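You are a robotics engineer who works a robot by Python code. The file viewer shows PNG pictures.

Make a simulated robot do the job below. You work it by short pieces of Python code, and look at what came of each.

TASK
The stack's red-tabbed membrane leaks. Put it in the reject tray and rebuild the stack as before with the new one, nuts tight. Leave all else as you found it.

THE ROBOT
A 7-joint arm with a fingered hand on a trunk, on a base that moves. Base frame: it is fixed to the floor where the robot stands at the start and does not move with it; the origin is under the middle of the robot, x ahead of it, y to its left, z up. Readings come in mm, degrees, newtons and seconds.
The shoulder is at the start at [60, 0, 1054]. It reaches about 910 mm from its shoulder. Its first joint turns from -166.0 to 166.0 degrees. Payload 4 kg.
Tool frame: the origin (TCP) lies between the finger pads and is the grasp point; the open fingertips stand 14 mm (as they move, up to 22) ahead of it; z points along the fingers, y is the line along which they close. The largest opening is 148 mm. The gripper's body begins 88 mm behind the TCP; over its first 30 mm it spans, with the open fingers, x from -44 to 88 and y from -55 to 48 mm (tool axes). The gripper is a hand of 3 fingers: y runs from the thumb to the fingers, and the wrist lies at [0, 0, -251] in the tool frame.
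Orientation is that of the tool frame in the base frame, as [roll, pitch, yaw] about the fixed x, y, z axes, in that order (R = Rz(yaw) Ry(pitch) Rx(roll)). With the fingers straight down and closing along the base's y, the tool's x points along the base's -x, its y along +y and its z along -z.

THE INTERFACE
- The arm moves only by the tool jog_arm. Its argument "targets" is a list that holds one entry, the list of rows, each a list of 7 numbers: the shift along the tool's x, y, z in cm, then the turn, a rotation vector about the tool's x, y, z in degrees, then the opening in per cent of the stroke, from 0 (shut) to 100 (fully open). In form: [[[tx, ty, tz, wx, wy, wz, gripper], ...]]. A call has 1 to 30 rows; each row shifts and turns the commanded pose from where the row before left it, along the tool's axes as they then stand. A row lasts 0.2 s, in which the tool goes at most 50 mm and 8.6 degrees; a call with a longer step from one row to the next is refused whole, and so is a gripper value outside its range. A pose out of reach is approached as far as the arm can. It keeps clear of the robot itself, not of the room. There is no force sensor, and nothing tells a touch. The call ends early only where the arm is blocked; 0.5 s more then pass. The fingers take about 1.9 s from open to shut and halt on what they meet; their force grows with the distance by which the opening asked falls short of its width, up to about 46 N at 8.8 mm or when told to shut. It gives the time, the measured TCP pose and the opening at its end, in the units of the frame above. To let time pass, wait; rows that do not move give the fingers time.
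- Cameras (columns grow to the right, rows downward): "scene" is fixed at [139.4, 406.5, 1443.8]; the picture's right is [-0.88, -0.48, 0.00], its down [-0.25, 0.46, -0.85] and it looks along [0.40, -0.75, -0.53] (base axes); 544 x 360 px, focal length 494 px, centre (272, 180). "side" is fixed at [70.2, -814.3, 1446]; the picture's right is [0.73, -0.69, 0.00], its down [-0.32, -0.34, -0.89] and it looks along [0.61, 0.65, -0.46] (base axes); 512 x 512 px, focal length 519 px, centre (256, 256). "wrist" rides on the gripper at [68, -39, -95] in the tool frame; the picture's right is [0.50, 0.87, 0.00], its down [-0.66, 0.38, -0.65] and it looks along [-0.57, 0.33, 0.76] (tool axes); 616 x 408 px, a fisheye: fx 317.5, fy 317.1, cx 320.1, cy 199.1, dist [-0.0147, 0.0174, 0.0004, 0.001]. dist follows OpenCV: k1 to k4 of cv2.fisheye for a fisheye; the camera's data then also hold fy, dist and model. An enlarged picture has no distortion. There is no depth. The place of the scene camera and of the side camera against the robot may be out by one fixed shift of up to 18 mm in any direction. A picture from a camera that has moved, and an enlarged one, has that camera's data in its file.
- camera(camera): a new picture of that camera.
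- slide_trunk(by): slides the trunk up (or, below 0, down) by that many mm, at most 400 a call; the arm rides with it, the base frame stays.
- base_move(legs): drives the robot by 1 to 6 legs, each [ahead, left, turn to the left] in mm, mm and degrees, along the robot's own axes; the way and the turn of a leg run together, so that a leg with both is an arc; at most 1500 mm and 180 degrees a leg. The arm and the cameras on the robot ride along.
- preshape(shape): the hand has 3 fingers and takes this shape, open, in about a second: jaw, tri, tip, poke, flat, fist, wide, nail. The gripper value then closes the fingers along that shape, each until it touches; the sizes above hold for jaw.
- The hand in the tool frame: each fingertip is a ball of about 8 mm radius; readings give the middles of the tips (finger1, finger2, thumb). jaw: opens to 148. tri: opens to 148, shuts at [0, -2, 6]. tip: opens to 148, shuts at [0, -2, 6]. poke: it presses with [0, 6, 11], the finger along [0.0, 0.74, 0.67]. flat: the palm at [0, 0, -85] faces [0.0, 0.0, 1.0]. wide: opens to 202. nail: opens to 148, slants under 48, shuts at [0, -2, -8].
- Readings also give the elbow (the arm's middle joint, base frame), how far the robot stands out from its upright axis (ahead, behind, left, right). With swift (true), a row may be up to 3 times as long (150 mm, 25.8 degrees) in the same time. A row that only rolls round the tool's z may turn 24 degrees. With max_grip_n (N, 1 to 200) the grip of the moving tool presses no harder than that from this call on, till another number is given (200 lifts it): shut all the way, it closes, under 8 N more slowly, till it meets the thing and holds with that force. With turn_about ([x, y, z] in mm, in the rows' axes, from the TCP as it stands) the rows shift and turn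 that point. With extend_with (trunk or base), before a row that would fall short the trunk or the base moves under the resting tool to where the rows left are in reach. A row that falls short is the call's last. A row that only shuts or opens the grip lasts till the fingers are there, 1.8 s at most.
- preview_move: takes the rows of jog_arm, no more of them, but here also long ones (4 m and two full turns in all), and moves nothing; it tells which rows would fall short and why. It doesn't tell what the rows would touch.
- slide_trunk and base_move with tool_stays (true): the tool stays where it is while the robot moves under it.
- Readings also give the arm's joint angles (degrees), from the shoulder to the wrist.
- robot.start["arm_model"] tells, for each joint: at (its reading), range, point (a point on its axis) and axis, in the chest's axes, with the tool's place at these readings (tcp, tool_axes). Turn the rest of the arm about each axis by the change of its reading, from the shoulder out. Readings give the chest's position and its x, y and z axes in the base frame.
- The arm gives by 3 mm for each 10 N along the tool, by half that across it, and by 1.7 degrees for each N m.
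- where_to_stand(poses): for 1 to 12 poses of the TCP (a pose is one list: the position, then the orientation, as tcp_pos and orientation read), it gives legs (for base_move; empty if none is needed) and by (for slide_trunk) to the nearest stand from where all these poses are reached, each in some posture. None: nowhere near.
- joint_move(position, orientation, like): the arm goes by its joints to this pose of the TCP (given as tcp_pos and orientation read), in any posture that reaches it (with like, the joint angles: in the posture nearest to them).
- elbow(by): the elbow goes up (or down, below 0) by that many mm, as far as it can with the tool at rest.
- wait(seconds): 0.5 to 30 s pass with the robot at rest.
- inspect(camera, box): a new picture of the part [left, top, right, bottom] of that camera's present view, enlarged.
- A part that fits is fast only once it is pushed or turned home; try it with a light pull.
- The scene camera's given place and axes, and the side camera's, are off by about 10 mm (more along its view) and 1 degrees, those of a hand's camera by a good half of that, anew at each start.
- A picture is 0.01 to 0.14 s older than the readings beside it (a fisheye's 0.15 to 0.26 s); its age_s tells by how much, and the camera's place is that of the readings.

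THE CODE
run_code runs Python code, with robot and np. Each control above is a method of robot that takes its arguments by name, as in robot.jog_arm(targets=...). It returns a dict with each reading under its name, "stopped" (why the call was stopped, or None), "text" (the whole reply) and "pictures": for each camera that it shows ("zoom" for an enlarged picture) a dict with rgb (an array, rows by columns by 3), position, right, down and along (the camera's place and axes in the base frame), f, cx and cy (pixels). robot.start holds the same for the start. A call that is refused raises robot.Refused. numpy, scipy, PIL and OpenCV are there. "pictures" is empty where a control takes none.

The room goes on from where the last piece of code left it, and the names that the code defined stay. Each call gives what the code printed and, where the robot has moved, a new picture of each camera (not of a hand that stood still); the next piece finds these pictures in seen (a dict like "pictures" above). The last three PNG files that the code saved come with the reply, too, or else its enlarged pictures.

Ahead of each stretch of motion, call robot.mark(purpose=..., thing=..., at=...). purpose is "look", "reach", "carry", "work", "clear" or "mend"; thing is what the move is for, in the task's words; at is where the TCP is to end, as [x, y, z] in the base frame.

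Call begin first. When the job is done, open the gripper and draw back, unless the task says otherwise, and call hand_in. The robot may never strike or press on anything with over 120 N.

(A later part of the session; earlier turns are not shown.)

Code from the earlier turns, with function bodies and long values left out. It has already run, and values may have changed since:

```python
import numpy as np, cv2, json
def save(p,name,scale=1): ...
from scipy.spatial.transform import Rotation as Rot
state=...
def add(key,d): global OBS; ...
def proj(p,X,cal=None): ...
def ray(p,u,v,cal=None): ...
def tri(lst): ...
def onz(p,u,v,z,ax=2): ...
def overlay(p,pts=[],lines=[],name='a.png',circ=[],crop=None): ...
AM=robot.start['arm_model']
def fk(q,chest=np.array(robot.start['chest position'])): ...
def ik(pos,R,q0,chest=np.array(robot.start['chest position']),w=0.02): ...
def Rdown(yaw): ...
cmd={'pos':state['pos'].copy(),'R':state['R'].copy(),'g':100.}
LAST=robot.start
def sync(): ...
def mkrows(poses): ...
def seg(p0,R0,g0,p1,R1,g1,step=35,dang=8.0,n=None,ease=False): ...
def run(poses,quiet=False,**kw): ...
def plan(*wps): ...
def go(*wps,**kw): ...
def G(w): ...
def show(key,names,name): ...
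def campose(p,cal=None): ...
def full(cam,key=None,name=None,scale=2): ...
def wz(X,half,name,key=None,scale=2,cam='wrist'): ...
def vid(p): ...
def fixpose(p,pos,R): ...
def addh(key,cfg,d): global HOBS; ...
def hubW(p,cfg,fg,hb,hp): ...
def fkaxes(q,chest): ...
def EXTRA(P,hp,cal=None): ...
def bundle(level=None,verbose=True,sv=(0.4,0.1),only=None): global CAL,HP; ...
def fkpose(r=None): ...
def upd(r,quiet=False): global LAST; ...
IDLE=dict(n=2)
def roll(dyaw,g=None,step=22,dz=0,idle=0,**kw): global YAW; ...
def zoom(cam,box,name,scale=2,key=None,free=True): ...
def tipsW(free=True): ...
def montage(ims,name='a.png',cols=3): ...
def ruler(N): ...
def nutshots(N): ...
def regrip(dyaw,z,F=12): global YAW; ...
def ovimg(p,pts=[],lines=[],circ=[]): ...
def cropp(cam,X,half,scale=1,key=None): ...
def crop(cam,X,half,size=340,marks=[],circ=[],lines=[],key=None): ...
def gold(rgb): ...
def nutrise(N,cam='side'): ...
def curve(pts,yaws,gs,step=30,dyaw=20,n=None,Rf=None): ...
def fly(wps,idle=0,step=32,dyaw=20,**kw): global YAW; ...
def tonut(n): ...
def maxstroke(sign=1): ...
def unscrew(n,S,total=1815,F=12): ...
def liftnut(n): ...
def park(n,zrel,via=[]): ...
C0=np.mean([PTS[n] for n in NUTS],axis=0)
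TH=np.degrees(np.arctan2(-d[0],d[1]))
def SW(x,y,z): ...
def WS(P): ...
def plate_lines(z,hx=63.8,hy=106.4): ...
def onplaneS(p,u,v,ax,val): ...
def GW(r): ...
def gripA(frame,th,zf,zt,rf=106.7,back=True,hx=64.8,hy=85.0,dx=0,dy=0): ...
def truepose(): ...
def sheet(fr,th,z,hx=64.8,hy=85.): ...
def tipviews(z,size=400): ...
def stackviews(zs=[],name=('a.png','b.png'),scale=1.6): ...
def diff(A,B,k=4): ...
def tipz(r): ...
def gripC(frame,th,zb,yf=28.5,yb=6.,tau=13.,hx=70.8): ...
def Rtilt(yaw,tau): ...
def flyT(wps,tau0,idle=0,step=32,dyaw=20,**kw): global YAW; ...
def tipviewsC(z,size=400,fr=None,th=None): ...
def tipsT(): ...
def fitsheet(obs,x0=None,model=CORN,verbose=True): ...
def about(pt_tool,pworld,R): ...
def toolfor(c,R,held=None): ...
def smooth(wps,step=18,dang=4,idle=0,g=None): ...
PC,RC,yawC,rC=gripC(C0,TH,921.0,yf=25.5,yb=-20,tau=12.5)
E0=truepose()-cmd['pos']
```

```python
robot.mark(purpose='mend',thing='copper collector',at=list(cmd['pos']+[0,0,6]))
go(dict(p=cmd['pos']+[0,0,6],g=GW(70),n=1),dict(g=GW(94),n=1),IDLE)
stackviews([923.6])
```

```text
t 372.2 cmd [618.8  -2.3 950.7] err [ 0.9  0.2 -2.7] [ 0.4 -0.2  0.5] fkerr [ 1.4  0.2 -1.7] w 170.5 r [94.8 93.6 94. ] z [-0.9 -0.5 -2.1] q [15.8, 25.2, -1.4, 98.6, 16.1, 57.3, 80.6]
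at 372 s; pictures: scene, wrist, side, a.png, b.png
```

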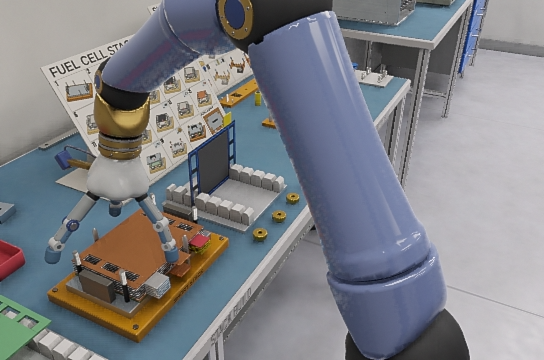

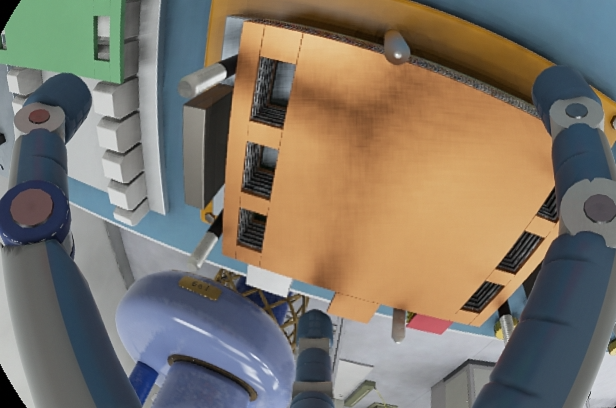

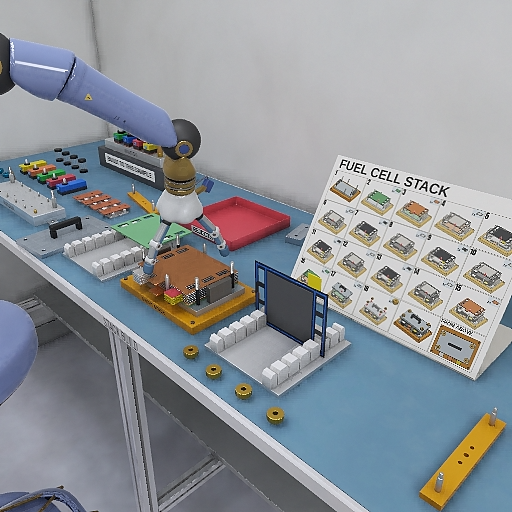

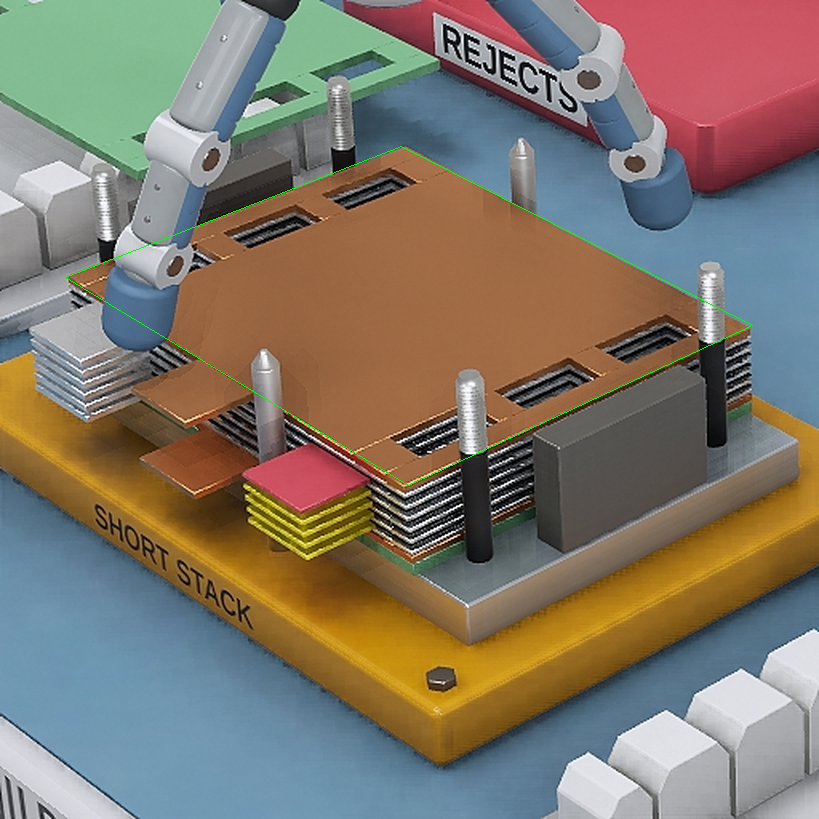

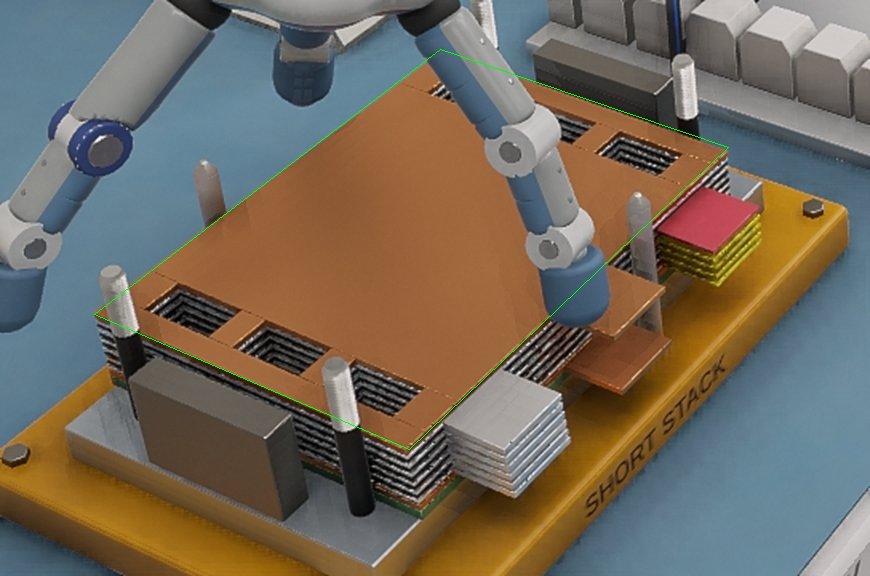

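```python
def Rh(p,th=TH):
    """tool pointing to the back, nose down by p degrees; thumb on top"""
    p=np.radians(p); z=np.array([np.cos(p),0,-np.sin(p)]); y=np.array([-np.sin(p),0,-np.cos(p)])
    return Rot.from_euler('z',th,degrees=True).as_matrix()@np.array([np.cross(y,z),y,z]).T
PAD=np.array([0,-3.,6.])   # middle of a pinched thin sheet in the tool frame
def lid(a,p0=10,L=146,piv=(64.8,0,921.2),t=1.1):
    ar=np.radians(a); X=SW(piv[0]-L*np.cos(ar)+t*np.sin(ar),piv[1],piv[2]+L*np.sin(ar)+t*np.cos(ar)); R=Rh(a+p0*(1-a/90)); return X-R@PAD,R
for ch in [(100,80,1054),(100,80,1150),(0,80,1054),(0,80,1150),(50,80,1150),(0,-150,1150),(0,-150,1054)]:
    for q0 in ([20,25,30,100,-30,60,-160],[-10,25,-30,100,30,60,160]):
        q=np.array(q0,float); out=[]
        for a in [90,75,60,45,30,15,0]:
            q,e=ik(*lid(a),q,np.array(ch,float)); out.append((a,q.round().astype(int).tolist(),round(e,1)))
        print(ch,out[0],out[3],out[-1])
```

```text
(100, 80, 1054) (90, [46, 43, 64, 67, -37, 91, -172], np.float64(0.0)) (45, [120, 31, 110, 135, -49, 22, -159], np.float64(0.0)) (0, [17, 55, -37, 147, -54, -115, -172], np.float64(40.1))
(100, 80, 1054) (90, [-6, 33, -33, 67, 18, 85, 155], np.float64(0.0)) (45, [-22, -9, -46, 135, 34, 18, 124], np.float64(0.0)) (0, [23, 55, -30, 147, 124, 115, 1], np.float64(39.3))
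(100, 80, 1150) (90, [45, 43, 52, 80, -34, 74, -172], np.float64(0.0)) (45, [89, 16, 66, 142, -37, -6, -172], np.float64(0.0)) (0, [13, 68, -27, 147, -34, -115, -172], np.float64(22.4))
(100, 80, 1150) (90, [-7, 36, -32, 80, 19, 70, 152], np.float64(0.0)) (45, [-7, 9, -36, 142, 105, 24, 53], np.float64(0.1)) (0, [31, 69, -13, 147, 137, 115, -13], np.float64(2.2))
(0, 80, 1054) (90, [29, 69, 102, 33, -89, 111, -172], np.float64(17.0)) (45, [74, 90, 120, 118, -103, 86, -139], np.float64(0.0)) (0, [109, 118, 80, 145, -164, 43, -132], np.float64(7.6))
(0, 80, 1054) (90, [8, 61, -29, 13, 27, 105, 165], np.float64(9.3)) (45, [-1, 9, -23, 118, 49, 23, 117], np.float64(0.0)) (0, [3, 45, -28, 145, 153, 94, 15], np.float64(0.0))
(0, 80, 1150) (90, [31, 73, 89, 39, -79, 102, -172], np.float64(0.6)) (45, [81, 87, 101, 124, -110, 69, -133], np.float64(0.0)) (0, [113, 118, 68, 135, -164, 28, -138], np.float64(27.9))
(0, 80, 1150) (90, [2, 58, -30, 38, 25, 88, 159], np.float64(0.1)) (45, [-4, 21, -28, 124, 96, 22, 71], np.float64(0.1)) (0, [5, 66, -23, 137, 161, 105, 14], np.float64(0.0))
(50, 80, 1150) (90, [38, 52, 55, 63, -41, 82, -172], np.float64(0.0)) (45, [67, 19, 48, 133, -39, -4, -166], np.float64(0.0)) (0, [10, 68, -22, 143, -24, -114, -172], np.float64(0.0))
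(50, 80, 1150) (90, [-3, 45, -31, 63, 22, 77, 155], np.float64(0.0)) (45, [-7, 15, -33, 133, 102, 24, 62], np.float64(0.1)) (0, [10, 68, -22, 143, 156, 114, 8], np.float64(0.0))
(0, -150, 1150) (90, [1, 57, 31, 40, -26, 87, -162], np.float64(0.0)) (45, [16, 22, 37, 126, -101, 22, -72], np.float64(0.1)) (0, [-8, 63, 14, 139, -164, 104, -7], np.float64(0.0))
(0, -150, 1150) (90, [-28, 64, -62, 41, 53, 93, 172], np.float64(0.1)) (45, [-78, 51, -80, 126, 103, 35, 113], np.float64(0.0)) (0, [-111, 118, -69, 138, 164, 33, 136], np.float64(37.4))
(0, -150, 1054) (90, [-6, 61, 31, 13, -29, 106, -168], np.float64(7.6)) (45, [7, 8, 26, 120, -45, 20, -126], np.float64(0.0)) (0, [12, 50, 37, 147, -163, 97, -23], np.float64(3.9))
(0, -150, 1054) (90, [-25, 68, -100, 29, 89, 111, 172], np.float64(12.1)) (45, [-72, 88, -118, 120, 104, 87, 133], np.float64(0.0)) (0, [-105, 118, -82, 147, 164, 50, 130], np.float64(16.0))
at 372 s; pictures: none, as the robot has not moved
```

```python
rg=np.array(AM['range'])
def marg(q): return float(np.minimum(q-rg[:,0],rg[:,1]-q).min())
for ch in [(40,0,1150),(30,0,1150),(40,-20,1150),(40,40,1150)]:
    print(ch)
    for py in (0,-55):
        q=np.array([-10,25,-30,100,30,60,160.]); out=[]
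        for a in [90,75,60,50,40,30,15,0]:
            q,e=ik(*lid(a,p0=15,piv=(64.8,py,921.2)),q,np.array(ch,float)); out.append((a,q.round().astype(int).tolist(),round(float(e),1)))
        print('  ',out[0],out[3],out[-1])
    for nm,P,R,q0 in [('new',[638,-358,1050],Rdown(-89),[10,50,-30,50,30,80,160]),('green',[691,268,900],Rdown(-8),[-20,50,0,60,0,70,120]),('slot',[538,215,1050],Rdown(-89),[-40,40,-50,70,40,80,160])]:
        q,e=ik(np.array(P,float),R,q0,np.array(ch,float)); print('  ',nm,q.round(),round(float(e),1))
```

```text
(40, 0, 1150)
   (90, [-12, 45, -30, 64, 21, 76, 163], 0.0) (50, [0, 12, -9, 128, 45, 9, 128], 0.1) (0, [11, 62, -4, 147, 164, 105, -4], 7.8)
   (90, [-5, 47, -30, 61, 22, 78, 158], 0.0) (50, [6, 14, -12, 126, 57, 15, 110], 0.0) (0, [1, 64, -24, 146, 162, 107, 13], 0.0)
   new [ 29.  69. -30.  18.  28.  95. 141.] 0.1
   green [-24.  72.   0.  37.  -0.  71. 122.] 0.0
   slot [-70.  47. -69.  92.  45.  73. 172.] 0.0
(30, 0, 1150)
   (90, [-11, 47, -30, 60, 22, 78, 163], 0.0) (50, [-1, 13, -9, 126, 44, 10, 130], 0.0) (0, [15, 60, 0, 147, 164, 101, -7], 2.0)
   (90, [-5, 49, -30, 57, 23, 80, 158], 0.0) (50, [6, 15, -11, 124, 55, 15, 113], 0.0) (0, [1, 63, -24, 144, 162, 105, 13], 0.0)
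   new [ 30.  71. -29.  13.  28.  96. 143.] 4.4
   green [-24.  76.   0.  28.  -0.  76. 122.] 0.0
   slot [-68.  48. -68.  90.  46.  74. 172.] 0.0
(40, -20, 1150)
   (90, [-14, 45, -30, 64, 21, 76, 165], 0.0) (50, [-5, 12, -10, 129, 39, 8, 138], 0.0) (0, [18, 64, 6, 147, 164, 105, -13], 10.4)
   (90, [-8, 46, -30, 62, 22, 77, 160], 0.0) (50, [4, 13, -11, 127, 54, 13, 115], 0.1) (0, [2, 62, -19, 147, 164, 106, 9], 0.0)
   new [ 24.  62. -30.  34.  26.  88. 139.] 0.0
   green [-26.  76.   0.  29.  -0.  75. 124.] 0.0
   slot [-72.  52. -73.  90.  50.  77. 172.] 0.0
(40, 40, 1150)
   (90, [-7, 46, -30, 62, 22, 77, 159], 0.0) (50, [4, 13, -11, 127, 55, 13, 113], 0.1) (0, [1, 63, -21, 147, 164, 107, 11], 0.0)
   (90, [-1, 48, -30, 57, 23, 79, 154], 0.0) (50, [10, 16, -14, 123, 59, 19, 103], 0.0) (0, [17, 60, -19, 142, 149, 101, 4], 0.0)
   new [ 33.  72. -28.  13.  27.  94. 140.] 12.6
   green [-21.  67.   0.  48.  -0.  66. 119.] 0.0
   slot [-64.  39. -61.  96.  37.  67. 172.] 0.0
at 372 s; pictures: none, as the robot has not moved
```

```python
print(cmd, state if not isinstance(state,dict) else {k:state[k] for k in state if k not in('pictures','text')})
print(PAD if 'PAD' in globals() else None)
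from PIL import Image
for c in ['scene','side','wrist']:
    r=robot.camera(camera=c); Image.fromarray(r['pictures'][c]['rgb']).resize((r['pictures'][c]['rgb'].shape[1]*2,r['pictures'][c]['rgb'].shape[0]*2),Image.LANCZOS).save(f'cur_{c}.png')
```

```text
{'pos': array([618.83,  -2.3 , 950.67]), 'R': array([[ 0.96, -0.28,  0.06],
       [-0.29, -0.93,  0.21],
       [-0.  , -0.22, -0.98]]), 'g': 85.14851485148515} {'pos': array([619.7,  -2.1, 948. ]), 'R': array([[ 0.96, -0.27,  0.06],
       [-0.28, -0.94,  0.21],
       [ 0.  , -0.22, -0.97]])}
[ 0. -3.  6.]
at 372 s; pictures: cur_scene.png, cur_side.png, cur_wrist.png
```

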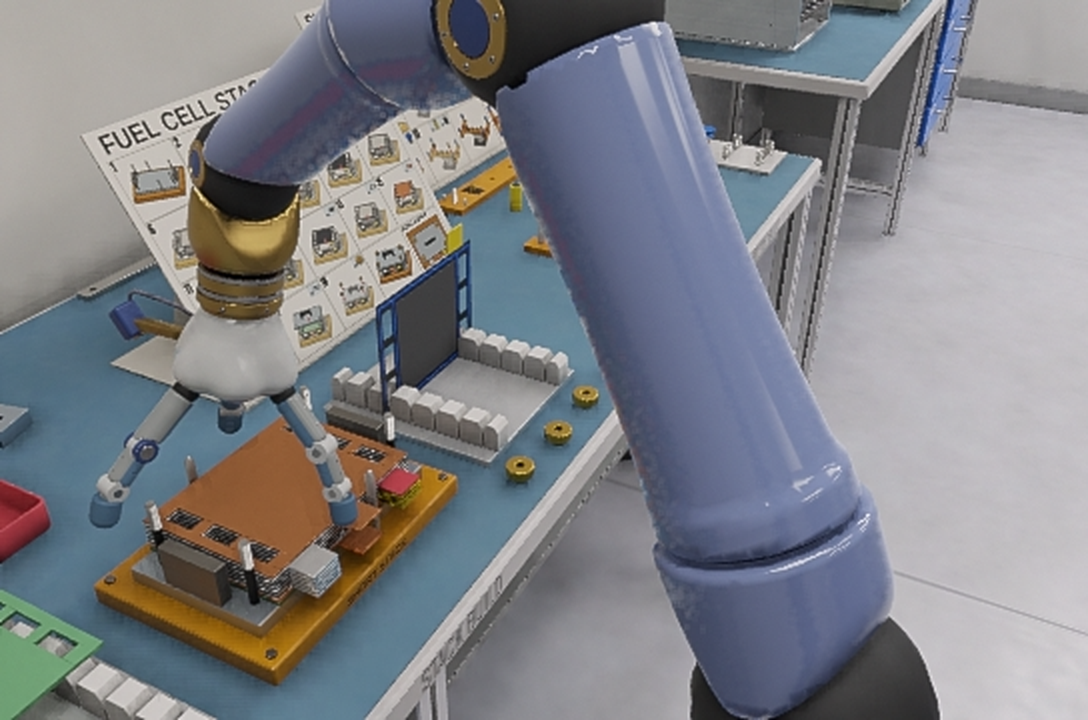

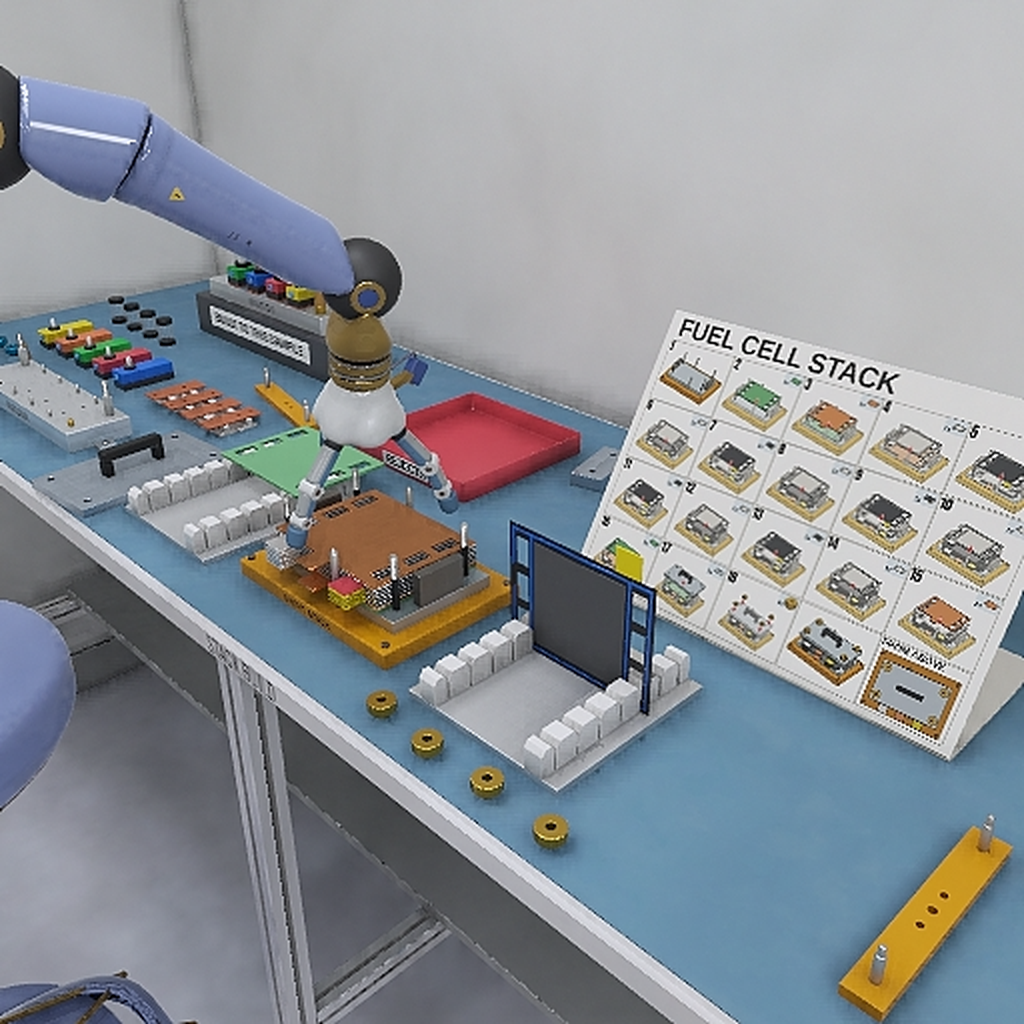

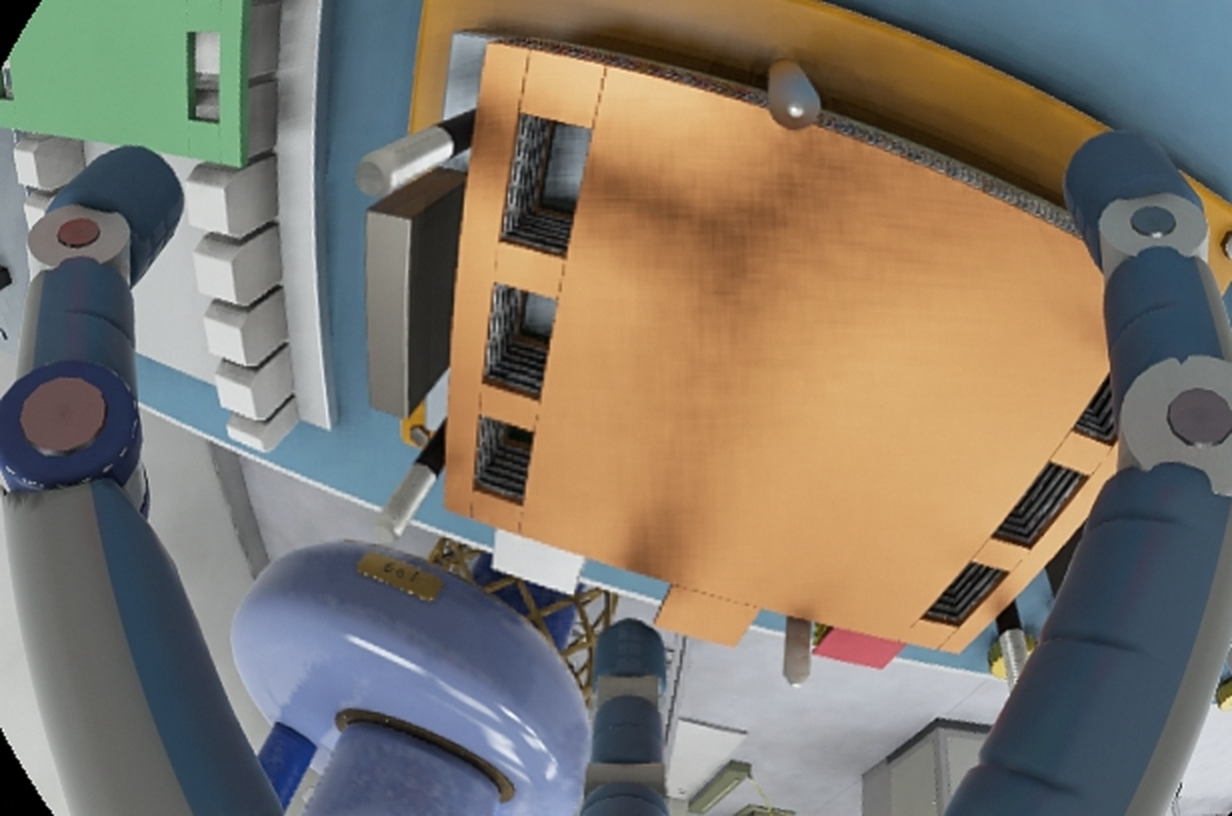

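```python
p=zoom('side',[200,300,300,400],'a.png',scale=2,key='rr1'); print(p['rgb'].shape)
p=zoom('scene',[160,160,295,240],'b.png',scale=2,key='rr2'); print(p['rgb'].shape)
p=zoom('side',[55,205,155,290],'c.png',scale=2,key='lr1'); print(p['rgb'].shape)
```

```text
(512, 512, 3)
(360, 544, 3)
(512, 512, 3)
at 372 s; pictures: a.png, b.png, c.png
```

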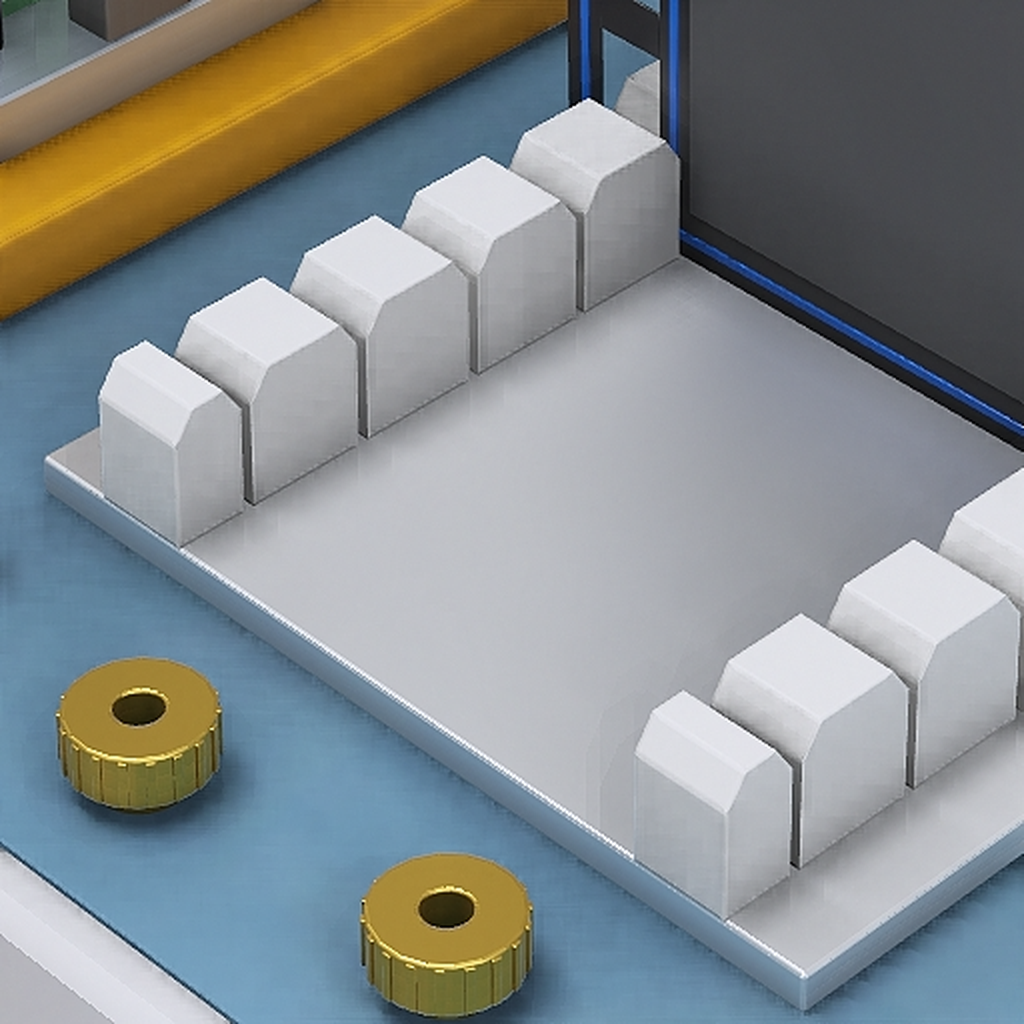

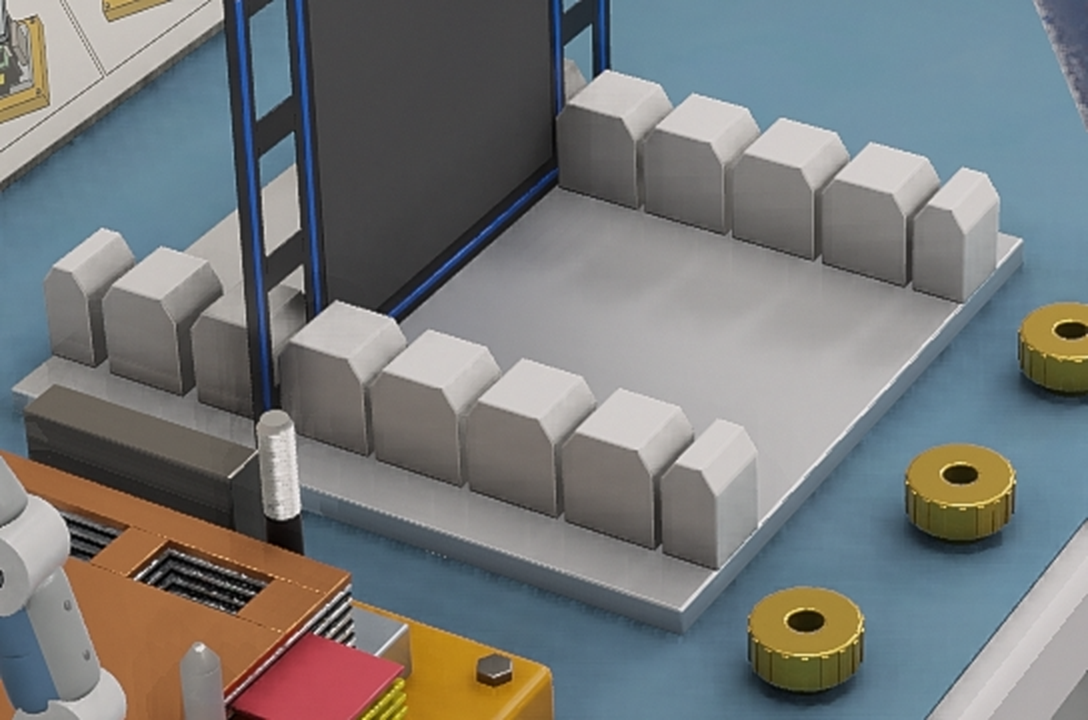

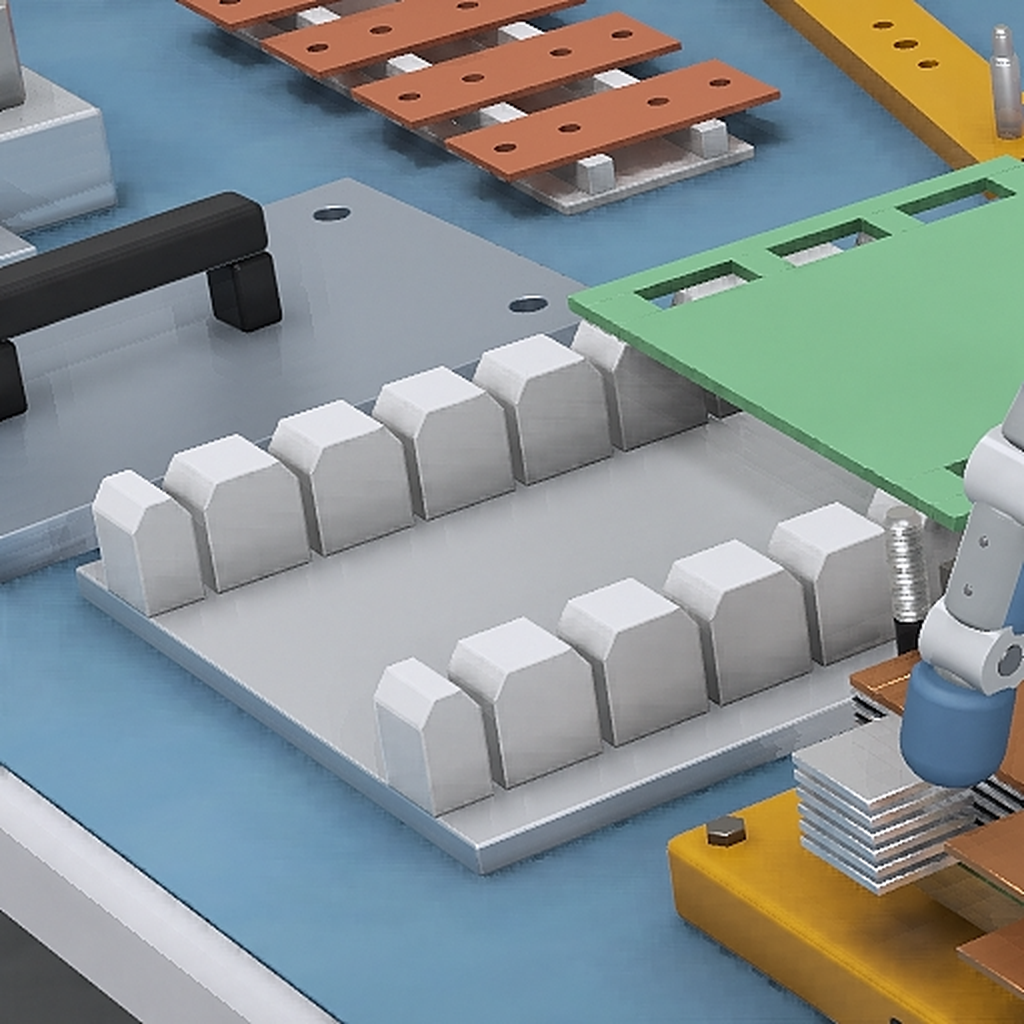

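```python
robot.mark(purpose='reach',thing='copper collector plate',at=list(SW(-110,0,925)))
r=robot.slide_trunk(by=95); upd(r,True)
r=robot.base_move(legs=[[-65,-40,0]]); upd(r,True); print(r['text'])
cmd['R']=state['R'].copy(); cmd['pos']=truepose(); print(cmd['pos'],state['pos'],fkpose()[0])
```

```text
clock: 375.4
tcp_pos: [555.2, -41.4, 1042.7]
orientation: [-167.1, -0.1, -16.4]
gripper_width: 170.5
shape: wide
fingertips: [[82.2, 47.2, -0.9], [-81.2, 46.5, -0.5], [-0.2, -94.0, -2.1]]
joint angles: [16.8, 25.1, -0.2, 98.7, 15.5, 57.1, 81.0]
elbow: [261.5, -9.5, 1439.2]
trunk travel left (down, up): [-583.0, 7.0]
robot x, y, heading: [31.0, 42.0, 0.2]
stands out: [618.0, 313.0, 314.0, 299.0]
chest position: [34.0, 40.5, 1148.1]
chest axes: [[1.0, 0.0001, -0.0003], [-0.0001, 1.0, -0.0001], [0.0003, 0.0001, 1.0]]
[ 555.    -41.75 1043.47] [ 555.2  -41.4 1042.7] [ 555.22  -41.68 1043.64]
at 375 s; pictures: scene, wrist, side
```

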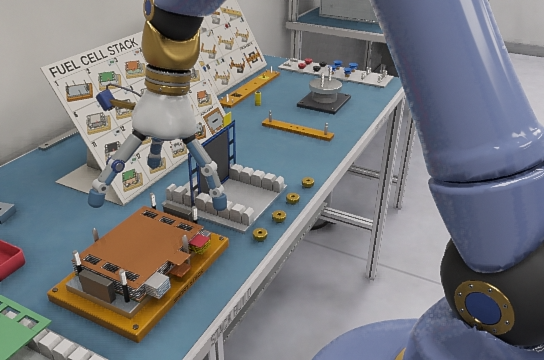

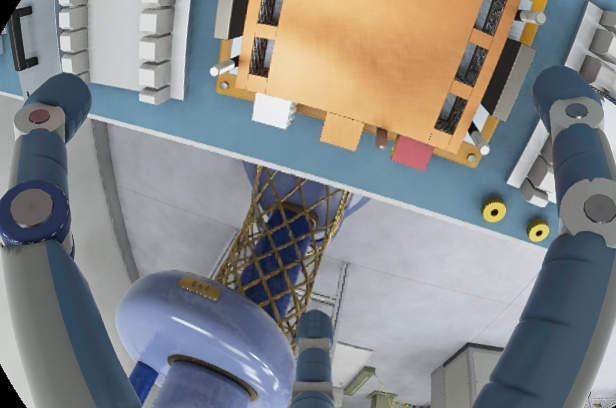

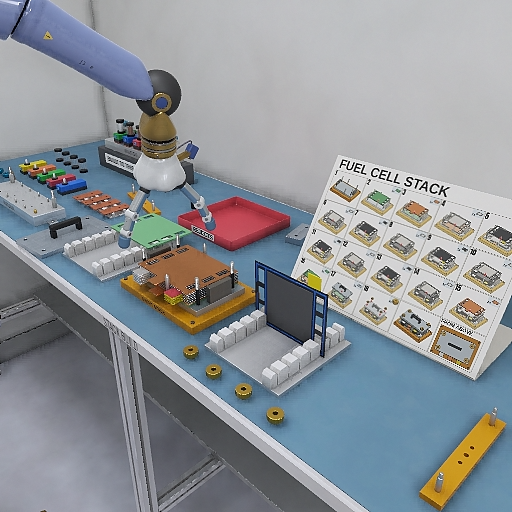

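```python
def pad(X,R): return np.array(X,float)-R@PAD
def prev(ps):
    rows=mkrows(ps); 
    k=int(np.ceil(len(ps)/30)); idx=list(range(k-1,len(ps),k)); 
    if idx[-1]!=len(ps)-1: idx[-1]=len(ps)-1
    return robot.preview_move(targets=[mkrows([ps[i] for i in idx])])['text']
def trace(ps,q=None,every=1):
    q=np.array(LAST['joint angles']) if q is None else q; ch=np.array(LAST['chest position'])
    for i,(p,R,g) in enumerate(ps):
        q,e=ik(p,R,q,ch)
        if i%every==0 or i==len(ps)-1: print(i,np.round(p),np.round(q),round(e,1))
    return q
R15=Rh(15)
W=[(pad(SW(-95,0,1010),Rh(62)),Rh(62),GW(45)),(pad(SW(-112,0,950),Rh(30)),Rh(30),GW(17)),(pad(SW(-108,0,923),R15),R15,GW(17))]
ps=smooth(W,step=22,dang=6,idle=2); print(len(ps)); print(prev(ps)); q=trace(ps,every=2)
ps2=[(*lid(a,15),0) for a in range(0,91,6)]
print(prev([ps[i] for i in range(2,len(ps),3)]+ps2)); q=trace(ps2,q)
```

```text
29
would fall short: row 20, 21, 22, 23, 24, 25, 26 (row 20: joint 4 at its end (1 is at the shoulder); short by 11.0 mm and 5.0 degrees; the last pose is in reach with the trunk moved by -350.0 mm; with extend_with the robot looks for a place from which the rows are in reach)
fingertips at the last pose, as now bent (base frame): [[483.0, -129.0, 876.0], [481.0, 34.0, 876.0], [517.0, -46.0, 1013.0]]
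0 [ 554.  -42. 1043.] [17. 25. -1. 99. 16. 57. 82.] 0.0
2 [ 549.  -43. 1043.] [ 15.  23.  -3. 102.  17.  54.  93.] 0.0
4 [ 542.  -43. 1041.] [ 13.  21.  -6. 107.  19.  50. 106.] 0.0
6 [ 535.  -44. 1038.] [ 11.  18.  -8. 111.  21.  45. 117.] 0.0
8 [ 529.  -45. 1034.] [  9.  16.  -9. 116.  23.  39. 125.] 0.0
10 [ 523.  -45. 1029.] [  8.  13. -10. 121.  25.  32. 131.] 0.0
12 [ 517.  -46. 1023.] [  8.  11. -10. 127.  28.  25. 133.] 0.0
14 [ 511.  -46. 1017.] [ 10.  10.  -7. 132.  37.  16. 128.] 0.0
16 [ 504.  -46. 1007.] [ 23.   9.   7. 139.  78.   8.  86.] 0.1
18 [497. -46. 989.] [  4.  13. -17. 147. 138.  25.  25.] 1.3
20 [492. -46. 967.] [-14.  29. -43. 147. 131.  52.  32.] 25.8
22 [490. -46. 946.] [-13.  57. -47. 147. 142.  94.  30.] 34.1
24 [492. -46. 929.] [ -3.  67. -30. 147. 159. 111.  17.] 20.1
26 [494. -46. 922.] [  2.  68. -23. 147. 161. 114.  11.] 10.3
28 [494. -46. 922.] [  6.  66. -20. 147. 159. 113.   7.] 10.3
would fall short: row 7, 8, 9, 10, 11, 12, 13, 14 (row 7: joint 4 at its end (1 is at the shoulder); short by 24.0 mm and 12.0 degrees; another posture of the arm reaches the last pose; with extend_with the robot looks for a place from which the rows are in reach)
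fingertips at the last pose, as now bent (base frame): [[626.0, -127.0, 1074.0], [624.0, 36.0, 1074.0], [766.0, -43.0, 1075.0]]
0 [521. -46. 921.] [  4.  61. -19. 146. 162. 104.   8.] 0.0
1 [522. -46. 937.] [  1.  55. -23. 147. 158.  95.  12.] 9.1
2 [524. -46. 952.] [ -7.  48. -33. 147. 152.  84.  20.] 15.3
3 [528. -46. 968.] [-19.  42. -45. 147. 147.  72.  29.] 13.2
4 [534. -46. 983.] [-27.  36. -52. 147. 143.  60.  34.] 4.2
5 [541. -45. 997.] [-30.  29. -54. 145. 137.  48.  38.] 0.0
6 [ 550.  -45. 1010.] [-31.  23. -53. 140. 126.  35.  47.] 0.0
7 [ 560.  -45. 1022.] [-30.  20. -51. 134. 108.  26.  65.] 0.0
8 [ 571.  -45. 1034.] [-35.  22. -57. 128.  85.  27.  90.] 0.0
9 [ 583.  -45. 1044.] [-40.  28. -64. 121.  70.  35. 108.] 0.0
10 [ 596.  -45. 1052.] [-40.  33. -67. 113.  62.  43. 119.] 0.0
11 [ 610.  -44. 1060.] [-38.  38. -68. 104.  57.  52. 126.] 0.0
12 [ 625.  -44. 1065.] [-34.  43. -67.  95.  53.  61. 132.] 0.0
13 [ 640.  -44. 1070.] [-30.  47. -66.  85.  51.  69. 137.] 0.0
14 [ 656.  -44. 1072.] [-25.  52. -65.  73.  49.  78. 142.] 0.0
15 [ 672.  -43. 1073.] [-19.  57. -63.  59.  49.  87. 148.] 0.0
at 375 s; pictures: scene, wrist, side
```

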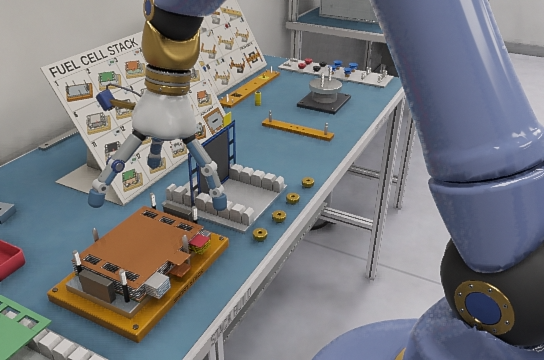

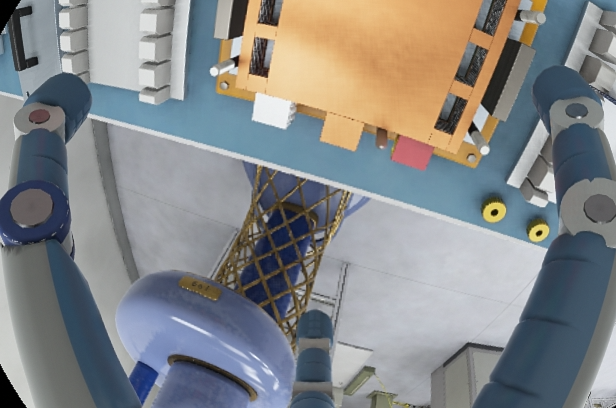

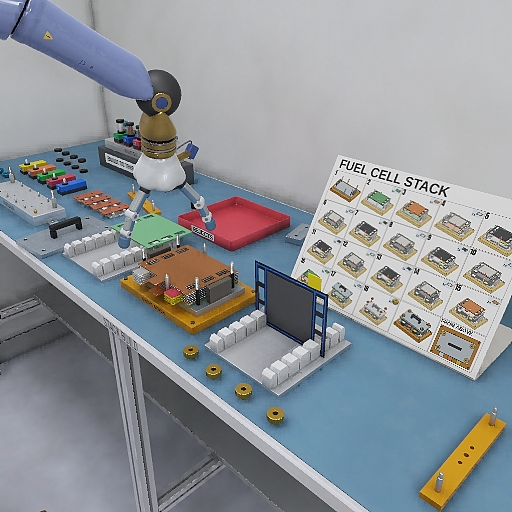

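```python
q=np.array(LAST['joint angles']); ch=np.array(LAST['chest position'])
for j4 in (147,143,140,135,60,45,35,25,15):
    qq=q.copy(); qq[3]=j4; pts=fk(qq,ch)[2]; print(j4,np.round(np.linalg.norm(pts[5]-pts[1])),end='; ')
print(); print(np.round(fk(q,ch)[2]))
def wr(p,R): return p-251*R[:,2]
path=[(pad(SW(-108,0,923),R15),R15)]+[lid(a,15) for a in range(0,91,10)]
p9,R9=lid(90,15,piv=(58,0,921.2)); path+=[(p9+[0,0,40],R9)]
Wr=np.array([wr(*x) for x in path]); print(np.round(Wr))
for bx,by,bz in [(34,40,1148),(34,100,1148),(34,140,1148),(10,100,1148),(0,60,1148),(0,100,1148),(-20,40,1148),(34,140,1050),(60,160,1148),(34,100,900),(60,100,850)]:
    d=np.linalg.norm(Wr-[bx+60,by,bz],axis=1); print(bx,by,bz,np.round(d))
```

```text
147 258.0; 143 279.0; 140 295.0; 135 320.0; 60 608.0; 45 638.0; 35 651.0; 25 660.0; 15 664.0; 
[[  94.   40.  986.]
 [  94.   40. 1148.]
 [ 135.   28. 1240.]
 [ 262.  -11. 1438.]
 [ 364.  -42. 1410.]
 [ 539.  -95. 1288.]
 [ 543.  -80. 1220.]]
[[ 252.  -50.  987.]
 [ 279.  -50.  986.]
 [ 293.  -49. 1047.]
 [ 316.  -49. 1105.]
 [ 349.  -49. 1158.]
 [ 389.  -48. 1206.]
 [ 437.  -47. 1247.]
 [ 490.  -46. 1280.]
 [ 548.  -45. 1304.]
 [ 609.  -44. 1319.]
 [ 672.  -43. 1324.]
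 [ 665.  -43. 1364.]]
34 40 1148 [243. 261. 240. 244. 270. 314. 367. 426. 488. 549. 610. 616.]
34 100 1148 [271. 288. 269. 271. 295. 335. 386. 442. 502. 562. 621. 627.]
34 140 1148 [295. 310. 293. 295. 317. 355. 403. 457. 515. 573. 631. 637.]
10 100 1148 [286. 304. 287. 291. 316. 357. 407. 464. 523. 584. 643. 649.]
0 60 1148 [274. 293. 276. 282. 309. 351. 404. 462. 523. 584. 645. 651.]
0 100 1148 [292. 311. 295. 300. 325. 366. 416. 473. 533. 593. 652. 658.]
-20 40 1148 [281. 302. 287. 294. 321. 365. 418. 477. 538. 600. 661. 666.]
34 140 1050 [255. 272. 275. 297. 335. 383. 437. 494. 552. 610. 665. 677.]
60 160 1148 [296. 309. 290. 290. 310. 345. 391. 444. 500. 557. 614. 620.]
34 100 900 [234. 253. 289. 337. 392. 450. 509. 568. 625. 679. 731. 750.]
60 100 850 [242. 257. 301. 354. 412. 470. 529. 586. 641. 693. 741. 763.]
at 375 s; pictures: none, as the robot has not moved
```

```python
r=robot.base_move(legs=[[-6,85,0]],tool_stays=True); upd(r,True); print(r['text'])
cmd['R']=state['R'].copy(); cmd['pos']=truepose(); print(cmd['pos'],state['pos'],fkpose()[0])
ps=smooth(W,step=22,dang=6,idle=2); print(len(ps)); print(prev(ps)); q=trace(ps,every=3)
ps2=[(*lid(a,15),0) for a in range(0,91,6)]
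print(prev([ps[i] for i in range(2,len(ps),3)]+ps2)); q=trace(ps2,q)
```

```text
clock: 377.7
tcp_pos: [554.7, -41.3, 1042.9]
orientation: [-167.1, -0.1, -16.5]
gripper_width: 170.5
shape: wide
fingertips: [[82.2, 47.2, -0.9], [-81.2, 46.5, -0.5], [-0.2, -94.0, -2.1]]
joint angles: [24.3, 30.8, -2.5, 89.3, 15.8, 63.0, 72.4]
elbow: [274.9, 40.2, 1415.3]
trunk travel left (down, up): [-583.0, 7.0]
robot x, y, heading: [23.2, 127.7, -0.2]
stands out: [624.0, 315.0, 314.0, 305.0]
chest position: [28.1, 126.4, 1148.2]
chest axes: [[1.0, -0.0013, 0.0001], [0.0013, 1.0, -0.0004], [-0.0001, 0.0004, 1.0]]
[ 554.21  -41.17 1043.73] [ 554.7  -41.3 1042.9] [ 555.05  -40.54 1044.03]
29
every row is in reach
fingertips at the last pose, as now bent (base frame): [[483.0, -129.0, 876.0], [481.0, 34.0, 876.0], [518.0, -47.0, 1012.0]]
0 [ 554.  -41. 1044.] [24. 31. -3. 90. 16. 63. 74.] 0.0
3 [ 545.  -43. 1042.] [22. 28. -7. 95. 19. 58. 91.] 0.0
6 [ 535.  -44. 1038.] [ 20.  24. -10. 103.  23.  51. 106.] 0.0
9 [ 526.  -45. 1032.] [ 18.  20. -13. 111.  27.  42. 116.] 0.0
12 [ 516.  -46. 1023.] [ 18.  17. -12. 119.  34.  31. 118.] 0.0
15 [ 508.  -46. 1013.] [ 25.  14.  -5. 128.  51.  20. 104.] 0.0
18 [497. -46. 989.] [ 30.  17.  -6. 139. 115.  26.  34.] 0.0
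21 [490. -46. 956.] [ 33.  33. -10. 145. 134.  60.   6.] 0.0
24 [492. -46. 929.] [ 39.  51.  -7. 143. 136.  85.  -6.] 0.0
27 [494. -46. 922.] [ 40.  56.  -7. 141. 136.  91.  -8.] 0.0
28 [494. -46. 922.] [ 40.  56.  -7. 141. 136.  91.  -8.] 0.0
every row is in reach
fingertips at the last pose, as now bent (base frame): [[627.0, -127.0, 1074.0], [625.0, 36.0, 1074.0], [767.0, -43.0, 1075.0]]
0 [521. -46. 921.] [ 38.  56.  -4. 138. 139.  87.  -6.] 0.0
1 [522. -46. 937.] [ 36.  48.  -5. 140. 140.  79.  -2.] 0.0
2 [524. -46. 952.] [ 34.  40.  -6. 141. 139.  69.   2.] 0.0
3 [528. -46. 968.] [ 33.  33.  -6. 141. 138.  58.   7.] 0.0
4 [534. -46. 983.] [ 31.  27.  -5. 139. 134.  46.  14.] 0.0
5 [541. -45. 997.] [ 31.  22.  -3. 136. 128.  35.  23.] 0.0
6 [ 550.  -45. 1010.] [ 32.  19.   0. 132. 116.  25.  38.] 0.0
7 [ 560.  -45. 1022.] [ 29.  18.  -1. 127.  92.  19.  64.] 0.0
8 [ 571.  -45. 1034.] [ 17.  18. -12. 120.  65.  21.  94.] 0.0
9 [ 583.  -45. 1044.] [  7.  21. -22. 113.  48.  28. 114.] 0.0
10 [ 596.  -45. 1052.] [  1.  24. -28. 106.  39.  35. 126.] 0.0
11 [ 610.  -44. 1060.] [ -2.  28. -31.  97.  33.  44. 134.] 0.0
12 [ 625.  -44. 1065.] [ -3.  33. -33.  88.  30.  53. 140.] 0.0
13 [ 640.  -44. 1070.] [ -2.  39. -33.  77.  27.  62. 144.] 0.0
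14 [ 656.  -44. 1072.] [ -0.  45. -33.  64.  26.  72. 148.] 0.0
15 [ 672.  -43. 1073.] [  3.  53. -33.  48.  26.  84. 152.] 0.0
at 378 s; pictures: scene, wrist, side
```

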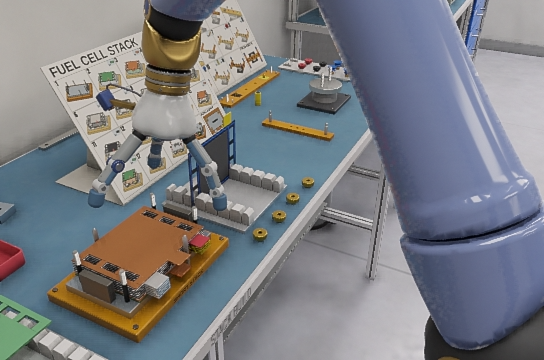

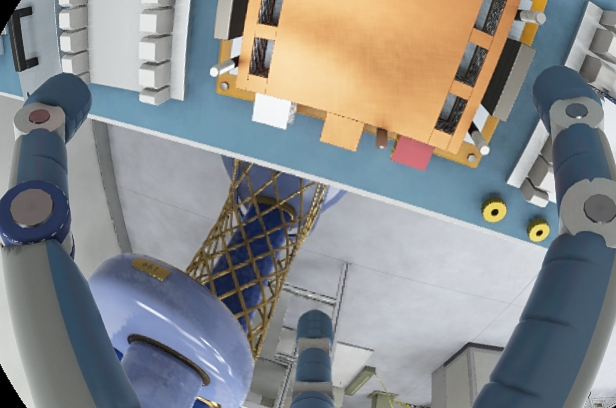

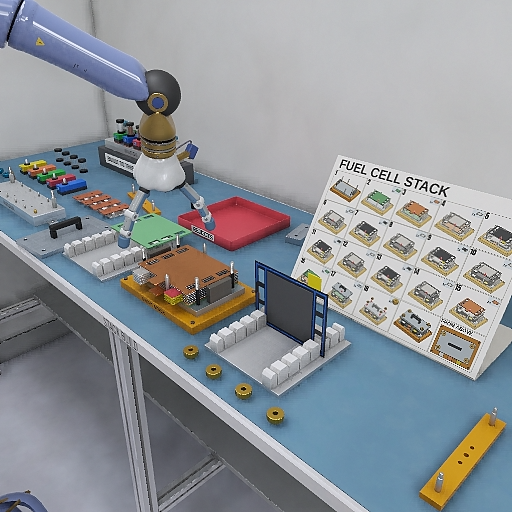

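```python
robot.mark(purpose='reach',thing='copper collector plate (its tab)',at=list(pad(SW(-81,0,922),R15)))
r=run(ps); print(r['text']); tp=truepose(); print('true-cmd',np.round(tp-cmd['pos'],1))
T=tipsT(); print([np.round(WS(t),1) for t in T])
cc=[(t,8) for t in T]
def tabl(y,z): return [SW(-64.8,y-13.75,z),SW(-88.7,y-13.75,z),SW(-88.7,y+13.75,z),SW(-64.8,y+13.75,z)]
L=[tabl(0,922.9),tabl(0,900.4),tabl(55,921),tabl(-55,918.5)]
X=SW(-95,0,920)
montage([crop('side',X,30,600,circ=cc,lines=L),crop('scene',X,34,600,circ=cc,lines=L),crop('wrist',X,100,600,circ=cc,lines=L)],'a.png')
```

```text
t 383.8 cmd [494.2 -46.2 921.7] err [ 0.4 -1.2 -0.8] [-0.   0.2 -0.3] fkerr [ 0.7 -0.6  0.1] w 18.4 r [17.4 17.2 16.9] z [5.9 6.7 5.7] q [48.4, 55.9, 1.4, 140.9, 134.2, 85.5, -13.3] 
clock: 383.8
tcp_pos: [494.6, -47.4, 920.9]
orientation: [-105.2, 0.0, -89.4]
gripper_width: 18.4
shape: wide
fingertips: [[14.4, 9.8, 5.9], [-15.2, 8.0, 6.7], [-0.3, -16.9, 5.7]]
joint angles: [48.4, 55.9, 1.4, 140.9, 134.2, 85.5, -13.3]
elbow: [286.2, -100.0, 1306.2]
joints allow a turn about the tool's z of: [270.0, -200.0]
trunk travel left (down, up): [-583.0, 7.0]
robot x, y, heading: [23.2, 127.5, -0.2]
stands out: [488.0, 315.0, 314.0, 305.0]
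chest position: [28.3, 125.9, 1148.7]
chest axes: [[1.0, -0.0013, 0.0], [0.0013, 1.0, 0.0], [0.0, 0.0, 1.0]]
true-cmd [ 0.4 -0.7 -0.1]
[array([-111.2,  -15.1,  910.6]), array([-109.8,   14.5,  912.1]), array([-104.3,   -0.5,  936.4])]
at 384 s; pictures: scene, wrist, side, a.png
```

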